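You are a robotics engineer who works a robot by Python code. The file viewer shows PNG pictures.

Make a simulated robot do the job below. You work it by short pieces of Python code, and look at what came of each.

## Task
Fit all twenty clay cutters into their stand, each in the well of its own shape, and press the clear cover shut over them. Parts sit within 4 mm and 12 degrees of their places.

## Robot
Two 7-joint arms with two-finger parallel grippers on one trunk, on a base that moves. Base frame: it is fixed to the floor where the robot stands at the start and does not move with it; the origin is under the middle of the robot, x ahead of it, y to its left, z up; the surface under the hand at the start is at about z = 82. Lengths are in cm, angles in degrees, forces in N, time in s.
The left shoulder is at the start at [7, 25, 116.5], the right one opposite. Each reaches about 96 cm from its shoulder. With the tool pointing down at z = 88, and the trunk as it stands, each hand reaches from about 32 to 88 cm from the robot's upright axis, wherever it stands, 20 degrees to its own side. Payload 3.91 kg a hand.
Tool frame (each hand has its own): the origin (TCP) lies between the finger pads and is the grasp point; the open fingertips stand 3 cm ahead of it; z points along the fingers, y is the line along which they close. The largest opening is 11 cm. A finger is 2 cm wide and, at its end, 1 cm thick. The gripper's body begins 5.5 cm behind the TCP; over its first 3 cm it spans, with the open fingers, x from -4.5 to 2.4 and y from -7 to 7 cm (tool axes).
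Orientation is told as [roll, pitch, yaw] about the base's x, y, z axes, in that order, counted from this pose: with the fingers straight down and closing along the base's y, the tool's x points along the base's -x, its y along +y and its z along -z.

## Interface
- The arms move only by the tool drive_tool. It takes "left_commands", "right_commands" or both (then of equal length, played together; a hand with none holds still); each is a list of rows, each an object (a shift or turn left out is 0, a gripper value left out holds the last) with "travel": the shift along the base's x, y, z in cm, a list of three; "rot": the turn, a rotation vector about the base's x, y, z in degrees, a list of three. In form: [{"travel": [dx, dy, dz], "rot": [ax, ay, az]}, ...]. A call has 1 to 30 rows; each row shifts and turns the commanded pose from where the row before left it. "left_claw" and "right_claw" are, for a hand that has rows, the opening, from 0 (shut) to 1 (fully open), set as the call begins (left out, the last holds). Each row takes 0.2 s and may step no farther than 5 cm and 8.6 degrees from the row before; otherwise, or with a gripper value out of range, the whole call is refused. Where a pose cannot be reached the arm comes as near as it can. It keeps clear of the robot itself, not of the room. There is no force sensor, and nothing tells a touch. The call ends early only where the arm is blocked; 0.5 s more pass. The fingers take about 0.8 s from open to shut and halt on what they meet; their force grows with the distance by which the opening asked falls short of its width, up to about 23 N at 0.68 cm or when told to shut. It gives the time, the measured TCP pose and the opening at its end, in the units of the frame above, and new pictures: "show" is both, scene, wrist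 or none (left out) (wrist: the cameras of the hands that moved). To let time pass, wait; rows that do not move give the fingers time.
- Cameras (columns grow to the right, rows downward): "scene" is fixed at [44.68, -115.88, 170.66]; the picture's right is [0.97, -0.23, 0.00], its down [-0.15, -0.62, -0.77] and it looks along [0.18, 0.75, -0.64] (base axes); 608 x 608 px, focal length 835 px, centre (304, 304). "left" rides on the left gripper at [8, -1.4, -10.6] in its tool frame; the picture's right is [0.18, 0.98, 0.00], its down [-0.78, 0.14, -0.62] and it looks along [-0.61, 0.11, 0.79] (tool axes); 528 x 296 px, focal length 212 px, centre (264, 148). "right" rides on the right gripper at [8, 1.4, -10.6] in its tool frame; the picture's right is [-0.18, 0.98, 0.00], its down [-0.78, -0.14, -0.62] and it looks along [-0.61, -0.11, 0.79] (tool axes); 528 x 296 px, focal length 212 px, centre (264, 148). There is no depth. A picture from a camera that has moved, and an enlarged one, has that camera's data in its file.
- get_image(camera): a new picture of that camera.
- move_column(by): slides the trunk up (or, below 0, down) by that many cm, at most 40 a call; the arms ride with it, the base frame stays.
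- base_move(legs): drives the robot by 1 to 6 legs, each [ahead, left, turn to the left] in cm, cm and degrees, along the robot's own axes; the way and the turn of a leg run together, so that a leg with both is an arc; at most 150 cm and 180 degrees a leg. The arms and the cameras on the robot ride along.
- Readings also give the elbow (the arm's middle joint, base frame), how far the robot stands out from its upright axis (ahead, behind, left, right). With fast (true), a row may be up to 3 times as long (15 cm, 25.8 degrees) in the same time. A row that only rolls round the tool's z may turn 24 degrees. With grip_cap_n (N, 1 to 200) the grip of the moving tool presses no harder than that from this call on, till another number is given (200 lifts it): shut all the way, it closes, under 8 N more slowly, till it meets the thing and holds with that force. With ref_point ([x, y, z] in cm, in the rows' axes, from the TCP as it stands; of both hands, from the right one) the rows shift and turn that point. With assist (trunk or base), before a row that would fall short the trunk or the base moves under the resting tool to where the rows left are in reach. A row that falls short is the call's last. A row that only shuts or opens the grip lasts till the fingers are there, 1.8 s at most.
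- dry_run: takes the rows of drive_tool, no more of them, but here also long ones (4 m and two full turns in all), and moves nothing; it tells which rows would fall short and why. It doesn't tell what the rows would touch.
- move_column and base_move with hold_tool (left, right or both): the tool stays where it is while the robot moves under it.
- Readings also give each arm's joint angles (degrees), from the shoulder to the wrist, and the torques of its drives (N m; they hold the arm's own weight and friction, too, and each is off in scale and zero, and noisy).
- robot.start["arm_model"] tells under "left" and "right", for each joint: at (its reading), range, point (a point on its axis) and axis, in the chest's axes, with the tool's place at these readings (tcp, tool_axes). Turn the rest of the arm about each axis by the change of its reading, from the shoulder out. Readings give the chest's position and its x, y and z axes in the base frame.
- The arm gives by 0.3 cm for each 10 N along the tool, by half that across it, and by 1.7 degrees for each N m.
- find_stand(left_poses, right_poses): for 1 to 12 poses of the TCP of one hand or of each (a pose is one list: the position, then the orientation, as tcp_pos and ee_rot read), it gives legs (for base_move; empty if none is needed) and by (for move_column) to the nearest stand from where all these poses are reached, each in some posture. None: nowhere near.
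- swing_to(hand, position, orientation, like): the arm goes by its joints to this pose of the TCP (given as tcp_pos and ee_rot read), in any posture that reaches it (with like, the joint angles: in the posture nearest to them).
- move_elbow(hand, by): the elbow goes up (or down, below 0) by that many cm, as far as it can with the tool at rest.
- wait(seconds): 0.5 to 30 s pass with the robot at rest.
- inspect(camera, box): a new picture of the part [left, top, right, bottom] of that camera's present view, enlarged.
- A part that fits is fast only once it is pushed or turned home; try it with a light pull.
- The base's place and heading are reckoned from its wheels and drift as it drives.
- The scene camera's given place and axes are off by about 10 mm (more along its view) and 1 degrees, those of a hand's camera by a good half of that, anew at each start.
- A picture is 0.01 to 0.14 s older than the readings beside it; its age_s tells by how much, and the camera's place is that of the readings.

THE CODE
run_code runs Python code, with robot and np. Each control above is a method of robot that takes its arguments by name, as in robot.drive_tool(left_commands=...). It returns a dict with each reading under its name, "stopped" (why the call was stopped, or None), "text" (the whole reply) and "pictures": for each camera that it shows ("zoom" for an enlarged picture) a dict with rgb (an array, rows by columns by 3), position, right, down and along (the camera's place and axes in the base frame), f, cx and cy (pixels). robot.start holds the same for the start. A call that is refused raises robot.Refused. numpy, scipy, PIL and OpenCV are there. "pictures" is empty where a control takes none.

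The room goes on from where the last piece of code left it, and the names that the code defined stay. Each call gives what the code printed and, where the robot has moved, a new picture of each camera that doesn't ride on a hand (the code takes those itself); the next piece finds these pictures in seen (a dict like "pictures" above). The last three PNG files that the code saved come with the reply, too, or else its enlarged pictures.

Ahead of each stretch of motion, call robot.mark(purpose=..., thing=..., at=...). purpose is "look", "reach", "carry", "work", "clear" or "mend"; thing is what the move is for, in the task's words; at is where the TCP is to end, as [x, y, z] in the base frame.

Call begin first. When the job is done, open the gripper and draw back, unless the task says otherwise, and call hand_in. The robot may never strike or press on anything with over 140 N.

Request:
begin()

```text
The code runs in /workdir/runs/start0.
clock: 0.0
left_tcp_pos: [53.93, 13.67, 114.4]
left_ee_rot: [0.2, 0.2, 0.0]
left_grip_width: 11.0
left_joint angles: [90.5, 32.7, -64.1, 103.8, -83.0, 115.2, -107.2]
left_joint torques: [25.46, 0.04, 8.92, -2.0, 0.02, 0.02, -0.28]
left_elbow: [41.66, 45.0, 117.66]
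right_tcp_pos: [42.78, -35.37, 108.99]
right_ee_rot: [0.0, 0.1, -0.1]
right_grip_width: 11.03
right_joint angles: [68.7, 69.0, -44.2, 126.0, -80.8, 115.1, -124.0]
right_joint torques: [8.58, 6.92, 5.16, -0.71, 0.13, 0.03, 0.1]
right_elbow: [21.85, -61.74, 112.12]
trunk travel left (down, up): [-60.0, 34.0]
robot x, y, heading: [-0.08, 0.01, -0.1]
stands out: [58.8, 29.0, 53.0, 70.2]
chest position: [0.51, -0.02, 116.45]
chest axes: [[1.0, 0.0, -0.0035], [0.0, 1.0, 0.0008], [0.0035, -0.0008, 1.0]]
at 0 s; pictures: scene
```

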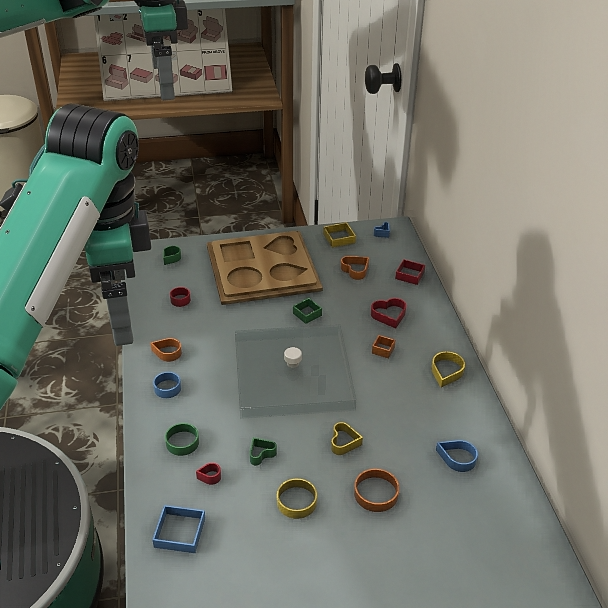

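```python
from PIL import Image
print(robot.start.keys())
print({k:v for k,v in robot.start.items() if k not in('pictures','arm_model','text')})
print(robot.start['arm_model'])
def sv(p,name):
    Image.fromarray(np.asarray(p['rgb']).astype(np.uint8)).save(name)
def meta(p): return {k:v for k,v in p.items() if k!='rgb'}
r=robot.inspect(camera='scene',box=[195,205,345,355]); p=r['pictures']['zoom']; sv(p,'z1.png'); print(meta(p), p['rgb'].shape)
r=robot.inspect(camera='scene',box=[90,0,240,110]); p=r['pictures']['zoom']; sv(p,'z2.png')
r=robot.inspect(camera='scene',box=[220,305,370,435]); p=r['pictures']['zoom']; sv(p,'z3.png')
```

```text
dict_keys(['stopped', 'text', 'clock', 'left_tcp_pos', 'left_ee_rot', 'left_grip_width', 'left_joint angles', 'left_joint torques', 'left_elbow', 'right_tcp_pos', 'right_ee_rot', 'right_grip_width', 'right_joint angles', 'right_joint torques', 'right_elbow', 'trunk travel left (down, up)', 'robot x, y, heading', 'stands out', 'chest position', 'chest axes', 'pictures', 'arm_model'])
{'stopped': None, 'clock': 0.0, 'left_tcp_pos': [53.93, 13.67, 114.4], 'left_ee_rot': [0.2, 0.2, 0.0], 'left_grip_width': 11.0, 'left_joint angles': [90.5, 32.7, -64.1, 103.8, -83.0, 115.2, -107.2], 'left_joint torques': [25.46, 0.04, 8.92, -2.0, 0.02, 0.02, -0.28], 'left_elbow': [41.66, 45.0, 117.66], 'right_tcp_pos': [42.78, -35.37, 108.99], 'right_ee_rot': [0.0, 0.1, -0.1], 'right_grip_width': 11.03, 'right_joint angles': [68.7, 69.0, -44.2, 126.0, -80.8, 115.1, -124.0], 'right_joint torques': [8.58, 6.92, 5.16, -0.71, 0.13, 0.03, 0.1], 'right_elbow': [21.85, -61.74, 112.12], 'trunk travel left (down, up)': [-60.0, 34.0], 'robot x, y, heading': [-0.08, 0.01, -0.1], 'stands out': [58.8, 29.0, 53.0, 70.2], 'chest position': [0.51, -0.02, 116.45], 'chest axes':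 [[1.0, 0.0, -0.0035], [0.0, 1.0, 0.0008], [0.0035, -0.0008, 1.0]]}
{'left': {'at': [90.45, 32.67, -64.07, 103.83, -83.05, 115.22, -107.22], 'range': [[-66.0, 170.0], [-23.0, 147.0], [-147.0, 147.0], [2.0, 144.0], [-164.0, 164.0], [-115.0, 115.0], [-172.0, 172.0]], 'point': [[6.59, 17.54, 0.04], [6.59, 25.1, 0.04], [16.69, 31.58, 0.15], [41.22, 45.18, 1.29], [46.22, 35.64, 6.59], [52.9, 13.91, 17.37], [52.93, 13.9, 11.87]], 'axis': [[0.0, -1.0, 0.0008], [-0.0114, 0.0008, 0.9999], [-0.8417, -0.5399, -0.0092], [0.2464, -0.3689, -0.8962], [-0.2653, 0.8638, -0.4284], [0.9551, 0.2961, 0.0056], [-0.0061, 0.0008, 1.0]], 'slides': [False, False, False, False, False, False, False], 'tcp': [53.01, 13.89, -1.63], 'tool_axes': [[-1.0, -0.0001, -0.0061], [-0.0001, 1.0, -0.0008], [0.0061, -0.0008, -1.0]]}, 'right': {'at': [68.68, 68.99, -44.23, 125.97, -80.76, 115.09, -124.03], 'range': [[-66.0, 170.0], [-23.0, 147.0], [-147.0, 147.0], [2.0, 144.0], [-164.0, 164.0], [-115.0, 115.0], [-172.0, 172.0]], 'point': [[6.59, -17.34, 0.07], [6.59, -24.9, 0.08], [10.6, -36.11, -1.46], [21.7, -61.75, -4.19], [29.22, -54.07, 1.16], [41.91, -35.18, 11.89], [41.94, -35.18, 6.39]], 'axis': [[0.0, -1.0, 0.0008], [-0.3603, -0.0008, -0.9329], [0.3344, -0.9336, -0.1284], [-0.3728, -0.2561, 0.8919], [0.5042, 0.751, 0.4264], [-0.8288, 0.5596, -0.0056], [0.0061, -0.001, -1.0]], 'slides': [False, False, False, False, False, False, False], 'tcp': [42.02, -35.2, -7.11], 'tool_axes': [[-1.0, -0.0001, -0.0061], [-0.0001, 1.0, -0.001], [0.0061, -0.001, -1.0]]}}
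{'position': array([  44.68, -115.88,  170.66]), 'right': array([ 0.973 , -0.2309,  0.    ]), 'down': array([-0.1472, -0.6203, -0.7704]), 'along': array([ 0.1779,  0.7496, -0.6375]), 'f': 3385.5, 'cx': 441.8, 'cy': 401.3, 'age_s': 0.087} (608, 608, 3)
at 0 s; pictures: z1.png, z2.png, z3.png
```

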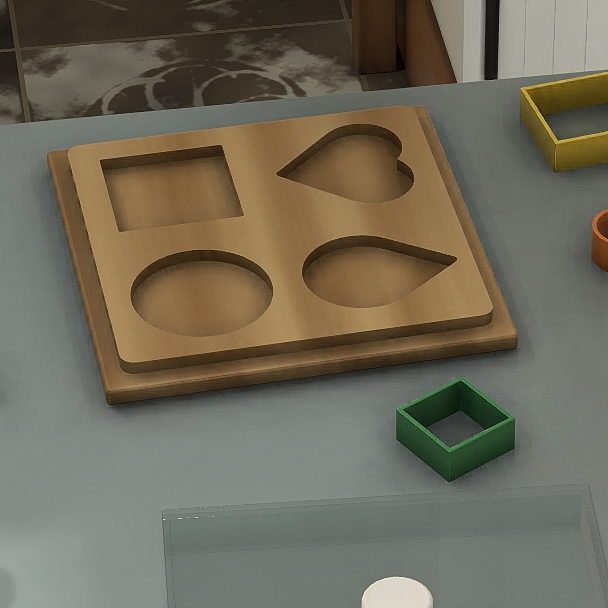

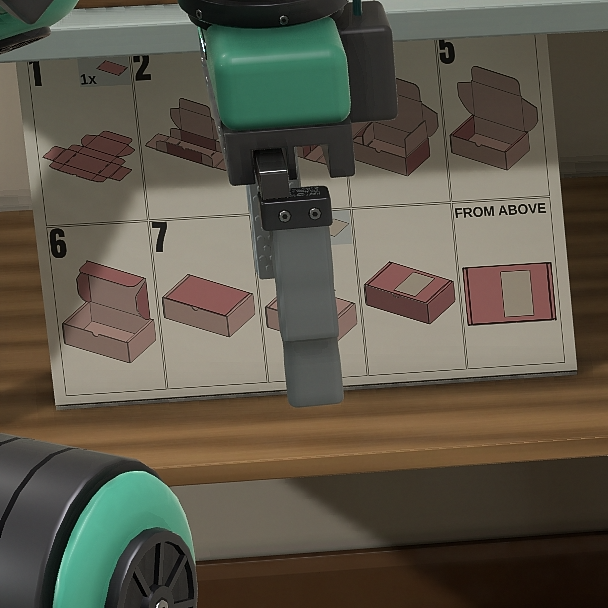

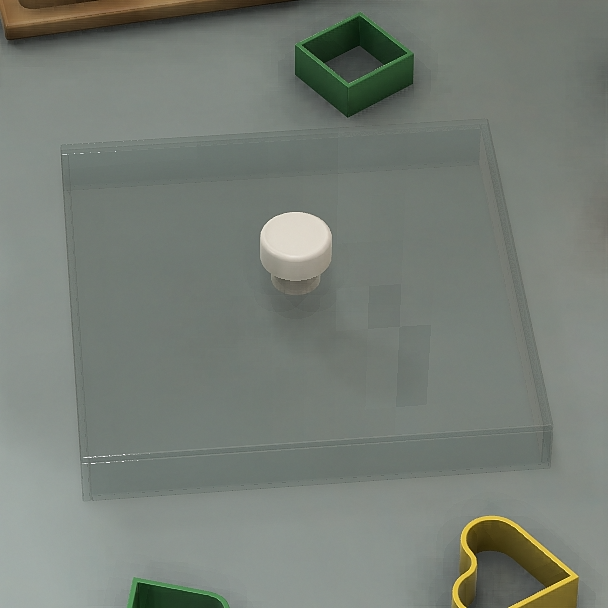

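```python
P0={}
for c in ['left','right','scene']:
    r=robot.get_image(camera=c); p=r['pictures'][c]; P0[c]=p; print(meta(p)); 
for c in ['left','right']:
    Image.fromarray(P0[c]['rgb']).resize((1584,888),Image.LANCZOS).save(c+'.png')
```

```text
{'position': array([ 45.91,  12.29, 125.12]), 'right': array([-0.1782,  0.984 , -0.    ]), 'down': array([0.7759, 0.1406, 0.6151]), 'along': array([ 0.6052,  0.1095, -0.7885]), 'f': 211.9, 'cx': 264.0, 'cy': 148.0, 'age_s': 0.09}
{'position': array([ 34.9 , -33.87, 119.62]), 'right': array([1.777e-01, 9.841e-01, 3.000e-04]), 'down': array([ 0.7763, -0.1403,  0.6145]), 'along': array([ 0.6048, -0.109 , -0.7889]), 'f': 211.9, 'cx': 264.0, 'cy': 148.0, 'age_s': 0.101}
{'position': array([  44.68, -115.88,  170.66]), 'right': array([ 0.973 , -0.2309,  0.    ]), 'down': array([-0.1472, -0.6203, -0.7704]), 'along': array([ 0.1779,  0.7496, -0.6375]), 'f': 835.2, 'cx': 304.0, 'cy': 304.0, 'age_s': 0.087}
at 0 s; pictures: left.png, right.png
```

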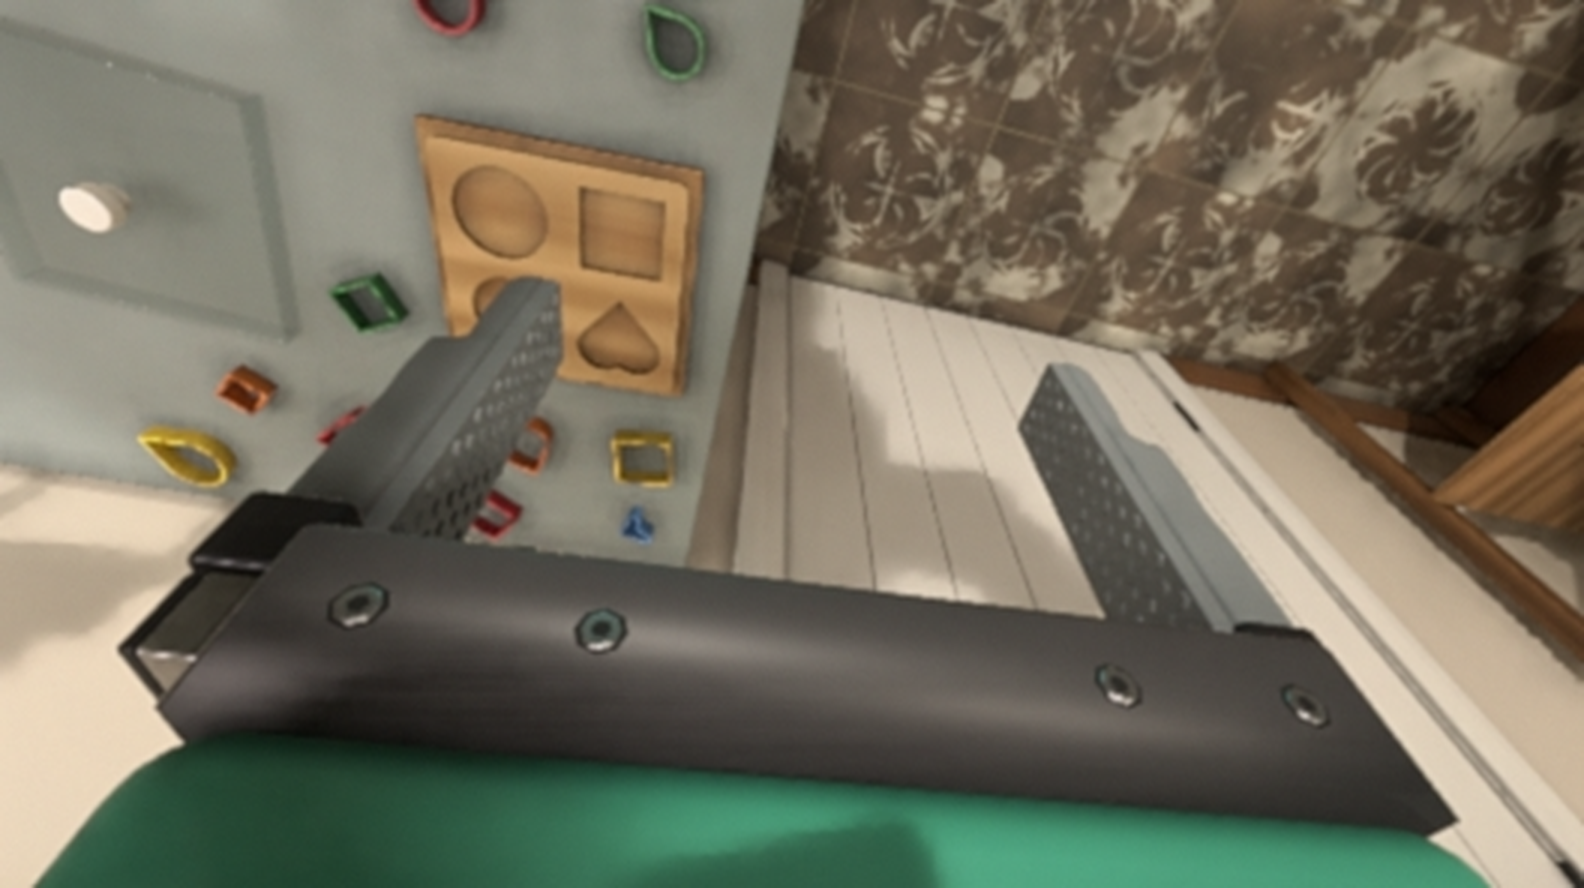

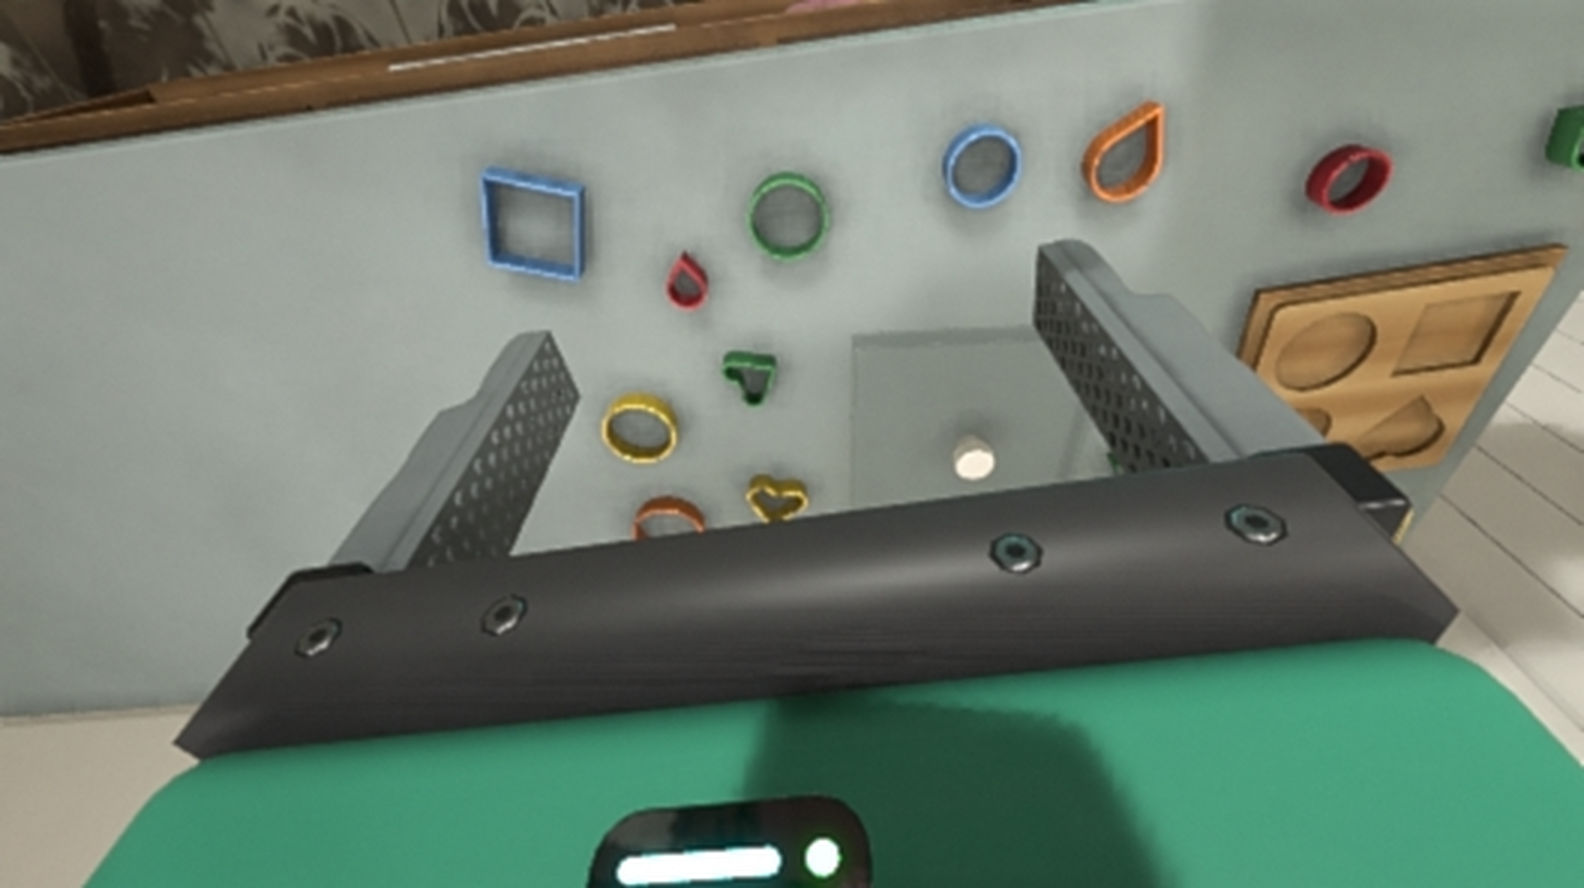

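```python
import cv2, pickle, time
def zoom(cam,box):
    return robot.inspect(camera=cam,box=[int(b) for b in box])['pictures']['zoom']
tiles=[]
for ty in range(4):
    for tx in range(4):
        b=[120+tx*96,195+ty*96,120+tx*96+101,195+ty*96+101]
        tiles.append((b,zoom('scene',b)))
print(meta(tiles[0][1]), tiles[0][1]['rgb'].shape)
def mosaic(tiles,S=6,x0=120,y0=195,W=389,H=389,f0=835.2):
    out=np.zeros((H*S,W*S,3),np.uint8)
    for b,p in tiles:
        k=p['f']/(f0*S)
        # mosaic pixel (u,v): continuous coords; cx_m=(304-x0)*S
        cxm=(304-x0)*S; cym=(304-y0)*S
        M=np.array([[k,0,p['cx']-k*cxm+0.5*k-0.5],[0,k,p['cy']-k*cym+0.5*k-0.5]])
        w=cv2.warpAffine(p['rgb'],M,(W*S,H*S),flags=cv2.INTER_LINEAR|cv2.WARP_INVERSE_MAP)
        m=cv2.warpAffine(np.ones(p['rgb'].shape[:2],np.float32),M,(W*S,H*S),flags=cv2.INTER_LINEAR|cv2.WARP_INVERSE_MAP)>0.999
        out[m]=w[m]
    d=dict(tiles[0][1]); d.update(rgb=out,f=f0*S,cx=(304-x0)*S,cy=(304-y0)*S); return d
M0=mosaic(tiles); sv(M0,'mos.png')
pickle.dump((M0,P0),open('m0.pkl','wb'))
```

```text
{'position': array([  44.68, -115.88,  170.66]), 'right': array([ 0.973 , -0.2309,  0.    ]), 'down': array([-0.1472, -0.6203, -0.7704]), 'along': array([ 0.1779,  0.7496, -0.6375]), 'f': 5027.9, 'cx': 1107.6, 'cy': 656.2, 'age_s': 0.087} (608, 608, 3)
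at 0 s; pictures: none, as the robot has not moved
```

View /workdir/runs/start0/mos.png

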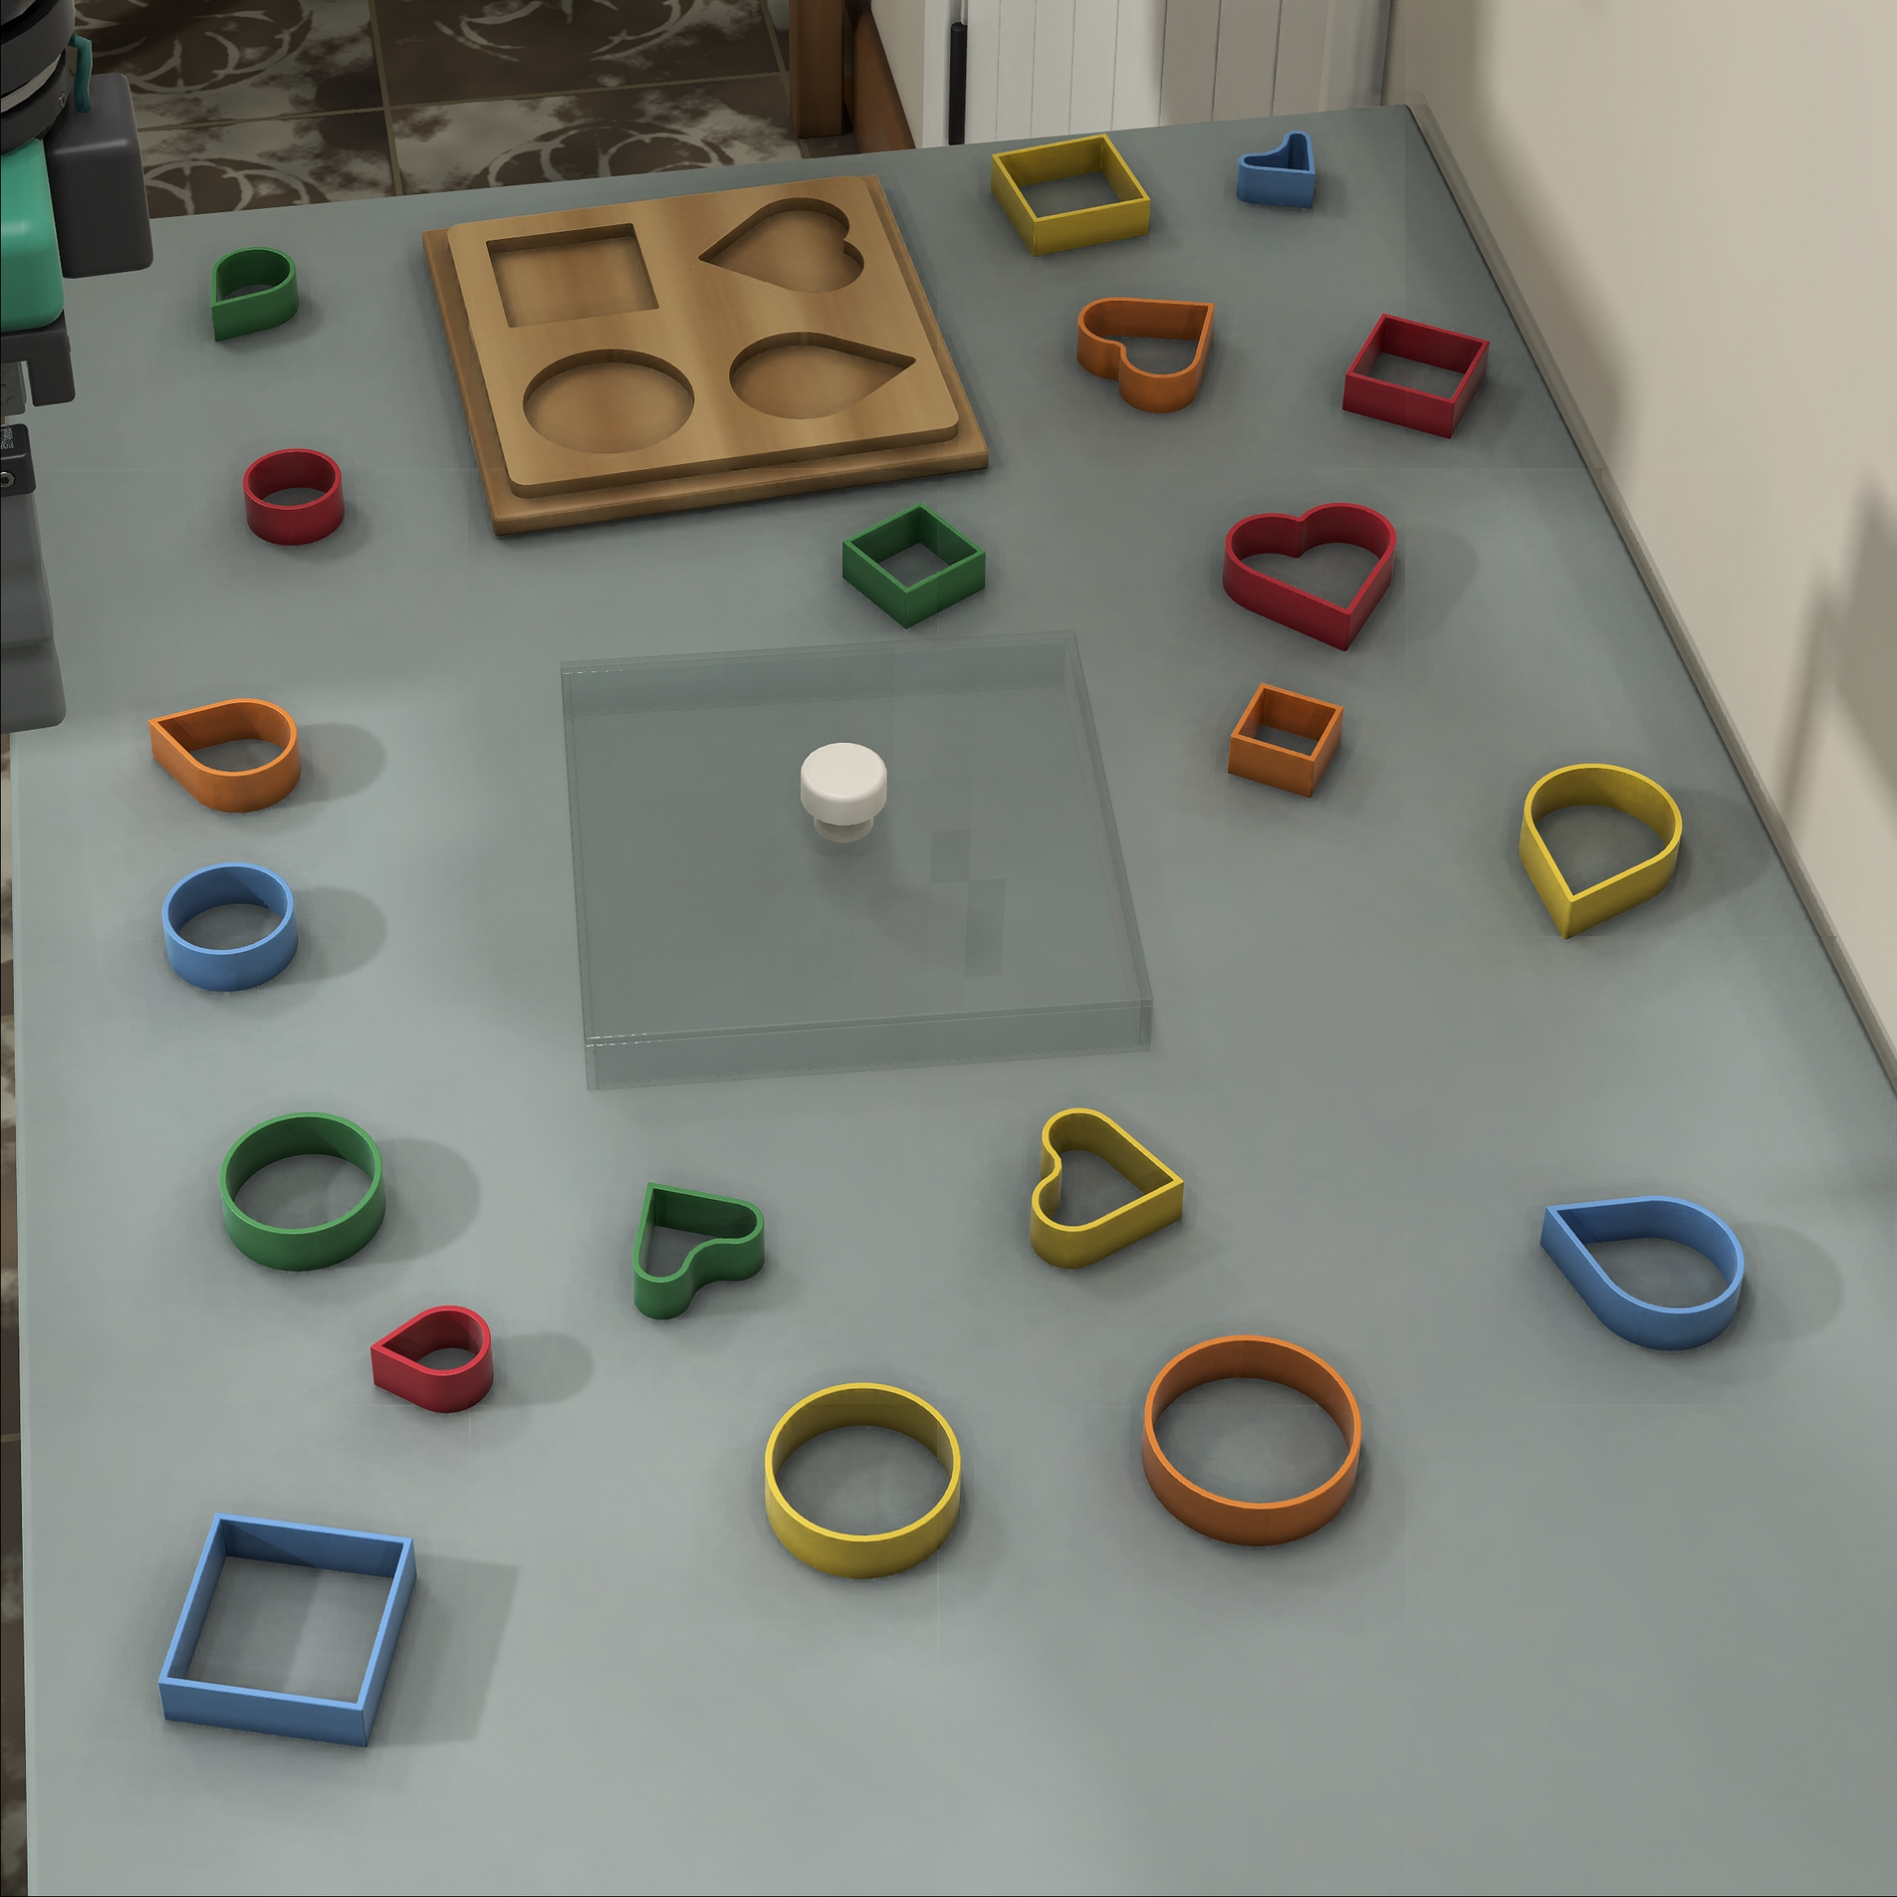

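```python
from scipy.spatial.transform import Rotation as Rot
def camR(p):
    R=np.array([p['right'],p['down'],p['along']],float)
    U,_,Vt=np.linalg.svd(R); return U@Vt
def proj(p,X):
    X=np.asarray(X,float); c=(X-p['position'])@camR(p).T
    return np.stack([p['cx']+p['f']*c[...,0]/c[...,2],p['cy']+p['f']*c[...,1]/c[...,2]],-1)
def ray(p,uv):
    uv=np.asarray(uv,float); d=np.stack([(uv[...,0]-p['cx'])/p['f'],(uv[...,1]-p['cy'])/p['f'],np.ones(uv.shape[:-1])],-1)
    return d@camR(p)
def back(p,uv,z):
    d=ray(p,uv); t=(z-p['position'][2])/d[...,2]; return p['position']+d*t[...,None]
def ortho(p,x0,x1,y0,y1,z,s=20):
    # image right = +x, up=+y
    xs=x0+(np.arange(int((x1-x0)*s))+.5)/s; ys=y1-(np.arange(int((y1-y0)*s))+.5)/s
    X,Y=np.meshgrid(xs,ys); uv=proj(p,np.stack([X,Y,np.full_like(X,z)],-1)).astype(np.float32)-0.5
    return cv2.remap(p['rgb'],uv[...,0],uv[...,1],cv2.INTER_LINEAR)
def grid(im,x0,x1,y0,y1,s,step=5):
    im=im.copy()
    for x in np.arange(np.ceil(x0/step)*step,x1,step):
        u=int((x-x0)*s); cv2.line(im,(u,0),(u,8),(255,255,255),1); cv2.putText(im,'%g'%x,(u+2,20),0,0.45,(255,255,255),1)
        for y in np.arange(np.ceil(y0/step)*step,y1,step):
            v=int((y1-y)*s); cv2.drawMarker(im,(u,v),(255,255,255),cv2.MARKER_CROSS,5,1)
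    for y in np.arange(np.ceil(y0/step)*step,y1,step):
        v=int((y1-y)*s); cv2.putText(im,'%g'%y,(2,v),0,0.45,(255,255,255),1)
    return im
o=ortho(M0,30,105,-62,16,84,20); Image.fromarray(grid(o,30,105,-62,16,20)).save('o.png')
```

```text
at 0 s; pictures: o.png
```

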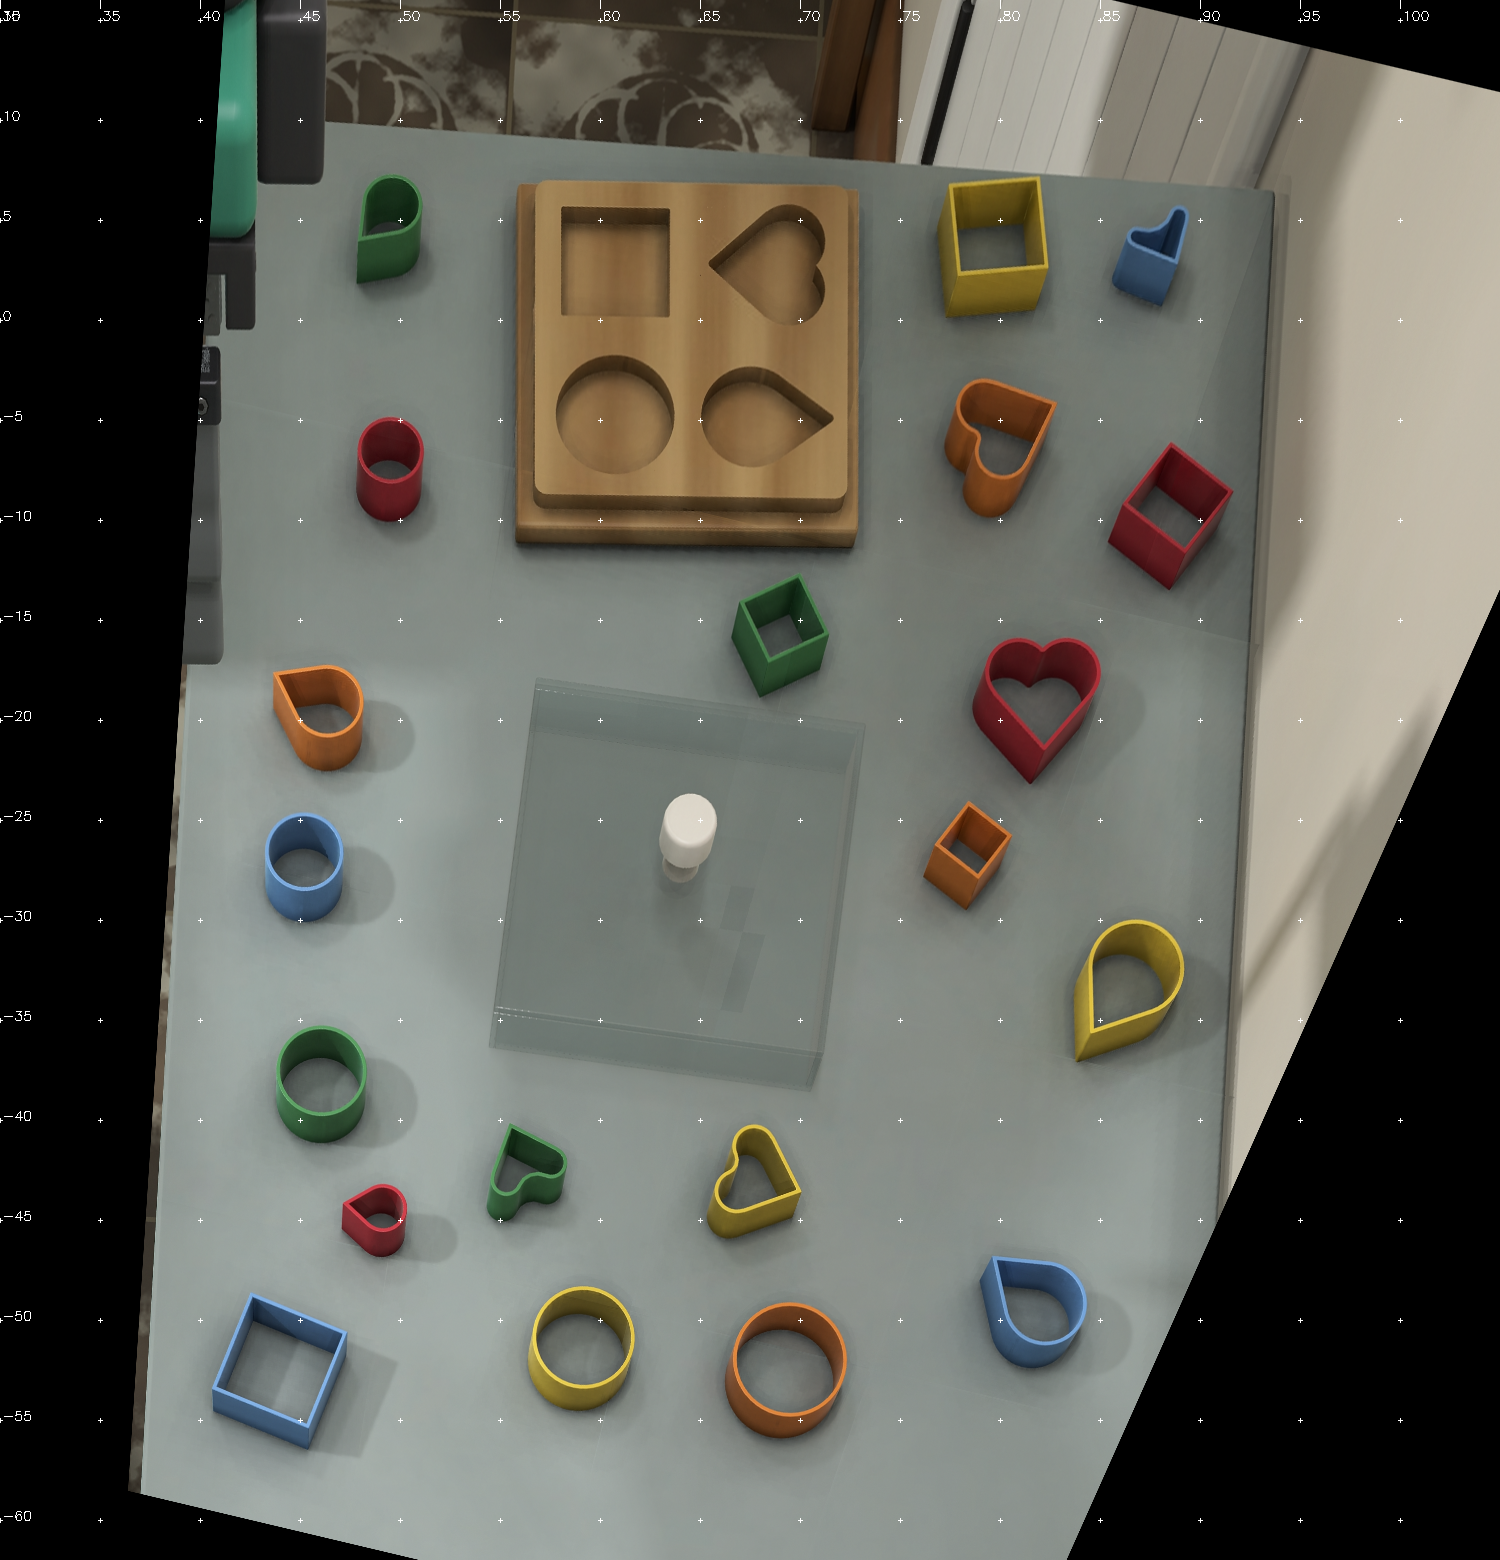

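```python
def crop(p,x,y,z,w=4,s=60): return ortho(p,x-w,x+w,y-w,y+w,z,s)
cs=[(88,4),(56.3,-42.2),(67.7,-42.5),(80,-5.4),(82.2,-18.6),(68.5,2.8),(48.9,-44.3),(49.5,5.5),(46,-19),(82,-49),(86.8,-32.7),(68.3,-4.8)]
ims=[crop(M0,x,y,84) for x,y in cs]
Image.fromarray(np.vstack([np.hstack(ims[0:3]),np.hstack(ims[3:6])])).save('a.png')
Image.fromarray(np.vstack([np.hstack(ims[6:9]),np.hstack(ims[9:12])])).save('b.png')
p=zoom('scene',[0,300,304,604]); sv(p,'c.png')
```

```text
at 0 s; pictures: a.png, b.png, c.png
```

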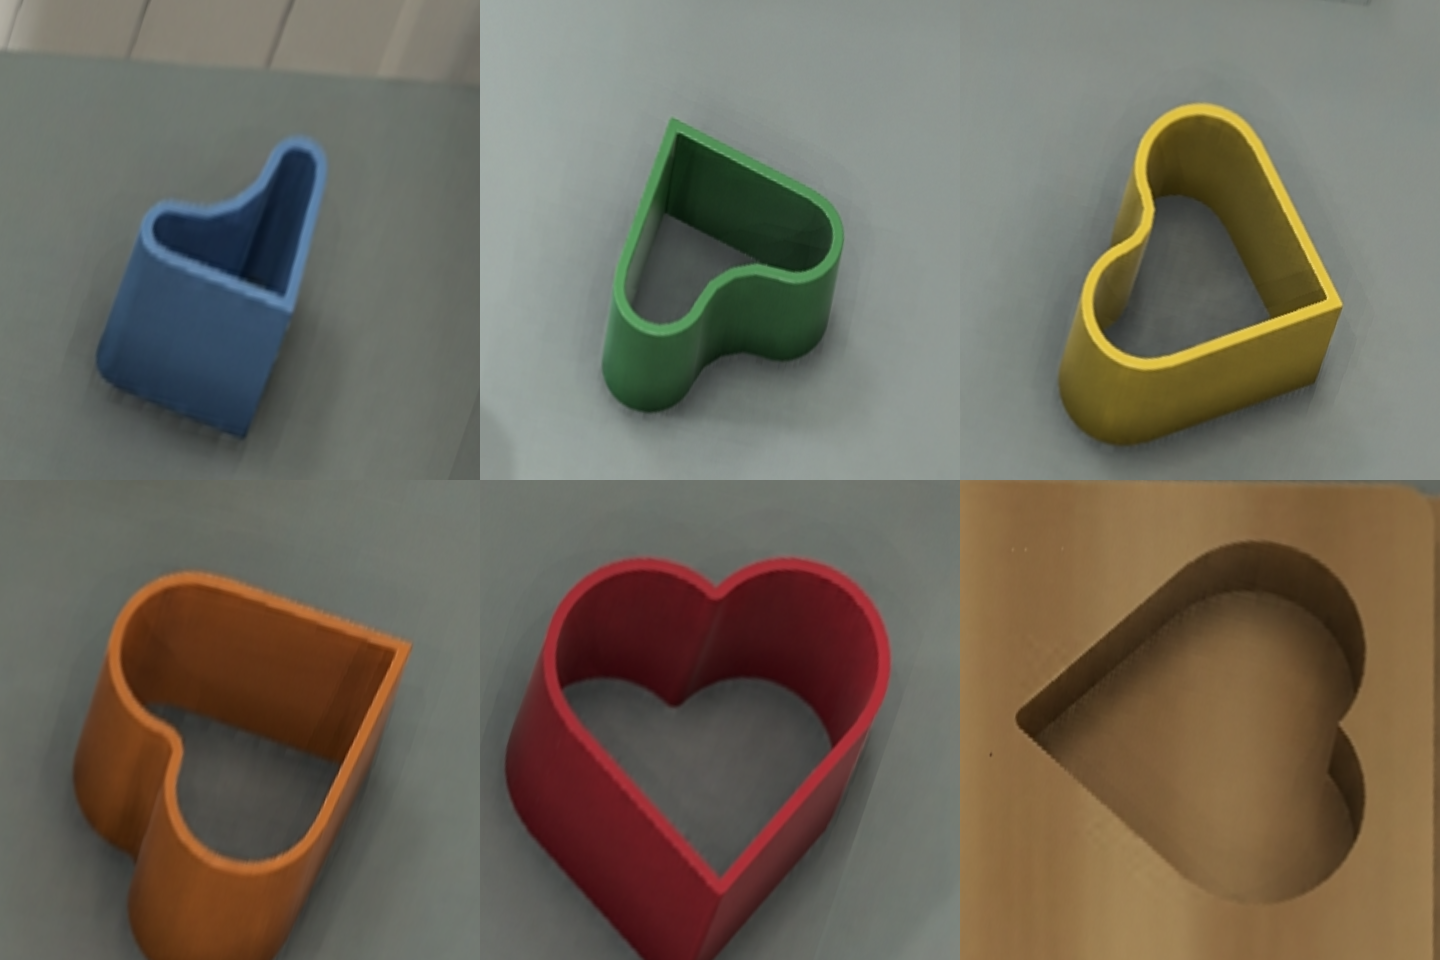

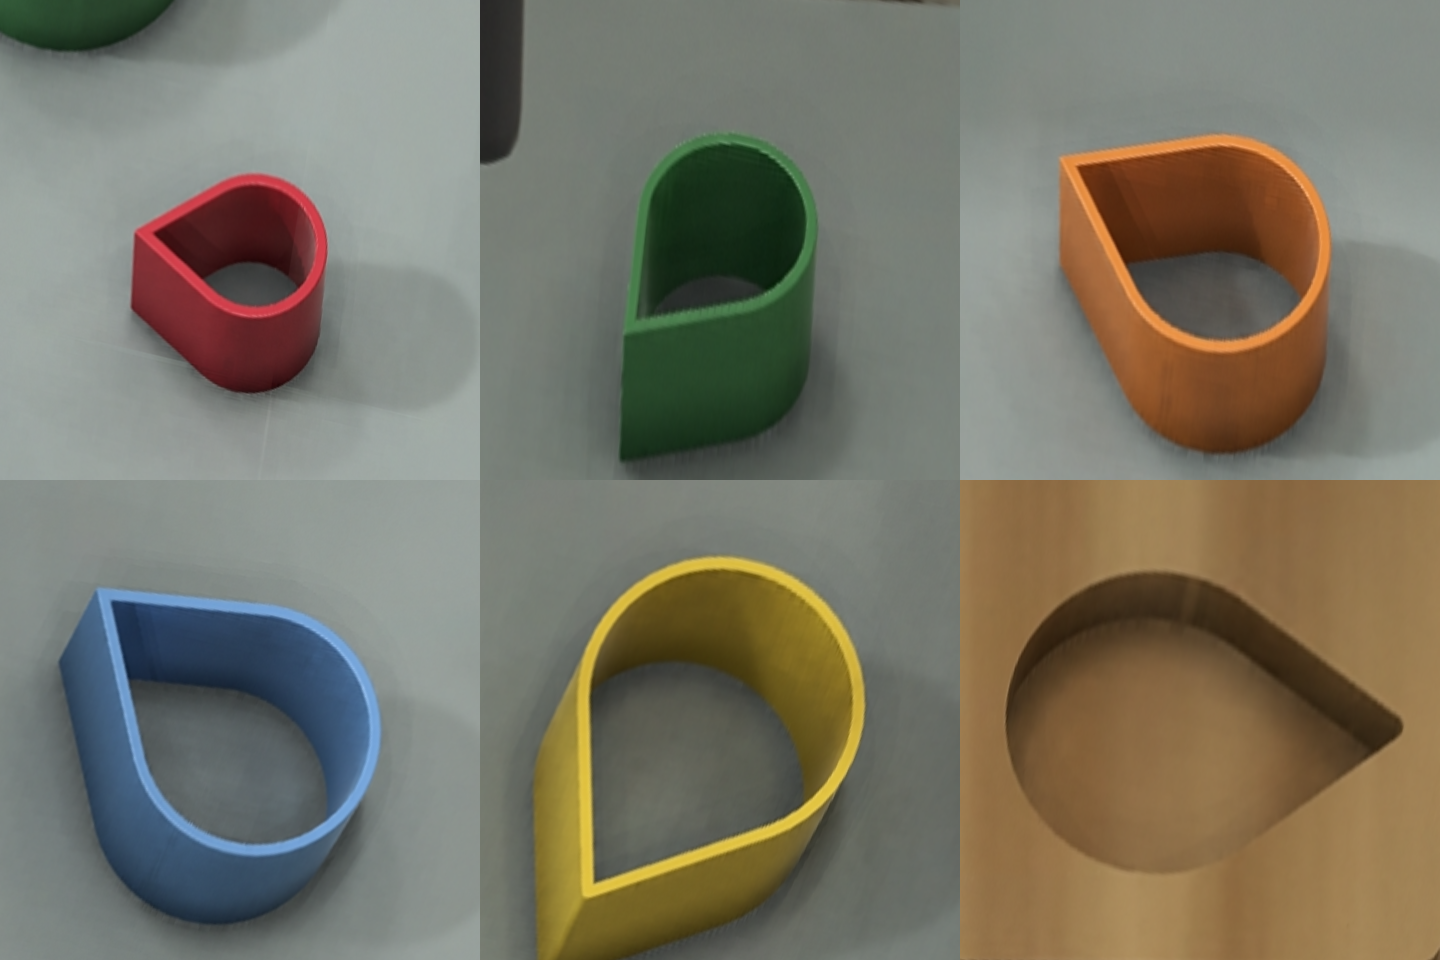

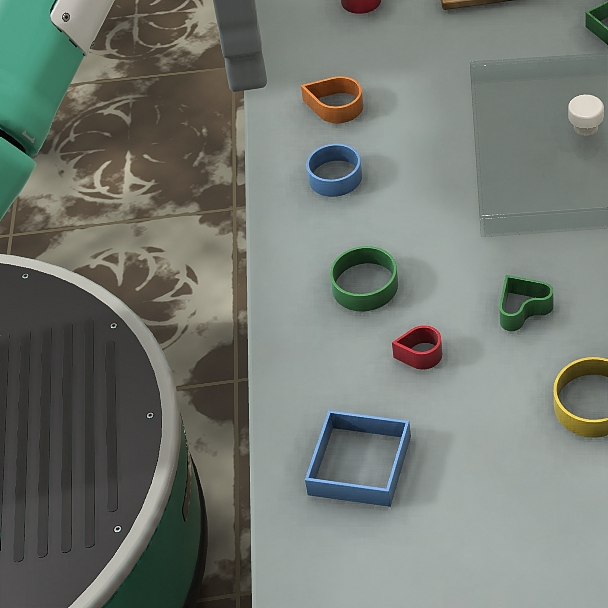

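```python
t=time.time()
p=zoom('right',[150,40,238,128]); print(meta(p),p['rgb'].shape,time.time()-t); sv(p,'a.png')
t=time.time()
p=zoom('right',[150,40,238,89]); print(meta(p),p['rgb'].shape,time.time()-t); sv(p,'b.png')
import os; print(os.cpu_count())
```

```text
{'position': array([ 34.9 , -33.87, 119.62]), 'right': array([1.777e-01, 9.841e-01, 3.000e-04]), 'down': array([ 0.7763, -0.1403,  0.6145]), 'along': array([ 0.6048, -0.109 , -0.7889]), 'f': 712.7, 'cx': 499.5, 'cy': 363.3, 'age_s': 0.101} (296, 528, 3) 1.1929750442504883
{'position': array([ 34.9 , -33.87, 119.62]), 'right': array([1.777e-01, 9.841e-01, 3.000e-04]), 'down': array([ 0.7763, -0.1403,  0.6145]), 'along': array([ 0.6048, -0.109 , -0.7889]), 'f': 1271.3, 'cx': 684.0, 'cy': 649.0, 'age_s': 0.101} (296, 528, 3) 0.8642091751098633
2
at 0 s; pictures: a.png, b.png
```

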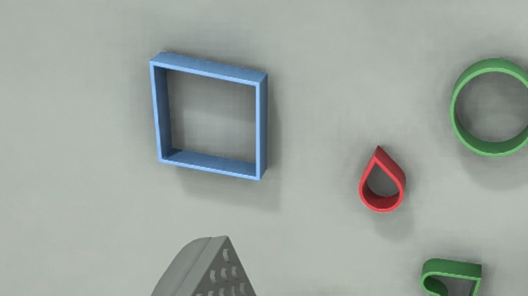

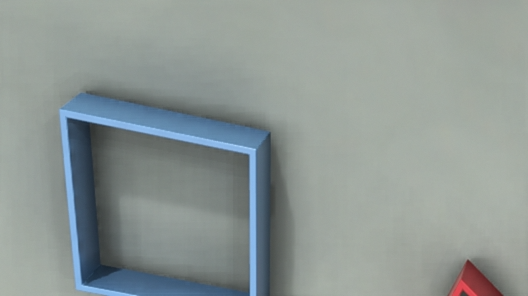

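```python
CAM={'scene':(608,608,835.2,304,304),'left':(528,296,211.9,264,148),'right':(528,296,211.9,264,148)}
def mos(cam,box,S=6):
    Wc,Hc,f0,cx0,cy0=CAM[cam]
    x0,y0,x1,y1=[int(round(v)) for v in box]
    x0=max(x0,0);y0=max(y0,0);x1=min(x1,Wc);y1=min(y1,Hc)
    tw,th=int(Wc/S),int(Hc/S)
    nx=max(1,int(np.ceil((x1-x0-2)/(tw-2)))); ny=max(1,int(np.ceil((y1-y0-2)/(th-2))))
    W,H=(x1-x0)*S,(y1-y0)*S
    out=np.zeros((H,W,3),np.float32); wt=np.zeros((H,W),np.float32)
    cxm=(cx0-x0)*S; cym=(cy0-y0)*S
    xs=np.linspace(x0,x1-tw,nx) if nx>1 else [(x0+x1-tw)/2]
    ys=np.linspace(y0,y1-th,ny) if ny>1 else [(y0+y1-th)/2]
    ps=[]
    for yy in ys:
        for xx in xs:
            xx=int(np.clip(round(xx),0,Wc-tw)); yy=int(np.clip(round(yy),0,Hc-th))
            p=zoom(cam,[xx,yy,xx+tw,yy+th]); ps.append(p)
            k=p['f']/(f0*S)
            M=np.array([[k,0,p['cx']-k*cxm+0.5*k-0.5],[0,k,p['cy']-k*cym+0.5*k-0.5]])
            h,w=p['rgb'].shape[:2]
            wm=np.minimum.outer(np.minimum(np.arange(h)+.05,h-1-np.arange(h)+.05),np.minimum(np.arange(w)+.05,w-1-np.arange(w)+.05)).astype(np.float32)
            a=cv2.warpAffine(p['rgb'].astype(np.float32),M,(W,H),flags=cv2.INTER_CUBIC|cv2.WARP_INVERSE_MAP,borderMode=cv2.BORDER_REPLICATE)
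            m=cv2.warpAffine(wm,M,(W,H),flags=cv2.INTER_LINEAR|cv2.WARP_INVERSE_MAP)
            out+=a*m[...,None]; wt+=m
    d=dict(ps[0]); d.update(rgb=np.clip(out/np.maximum(wt,1e-6)[...,None],0,255).astype(np.uint8),f=f0*S,cx=cxm,cy=cym,cam=cam)
    return d
t=time.time()
R0=mos('right',[130,20,528,190]); L0=mos('left',[0,0,400,190]); print(time.time()-t)
sv(R0,'a.png'); sv(L0,'b.png')
pickle.dump((M0,R0,L0,robot.start),open('m0.pkl','wb'))
```

```text
28.84957504272461
at 0 s; pictures: none, as the robot has not moved
```

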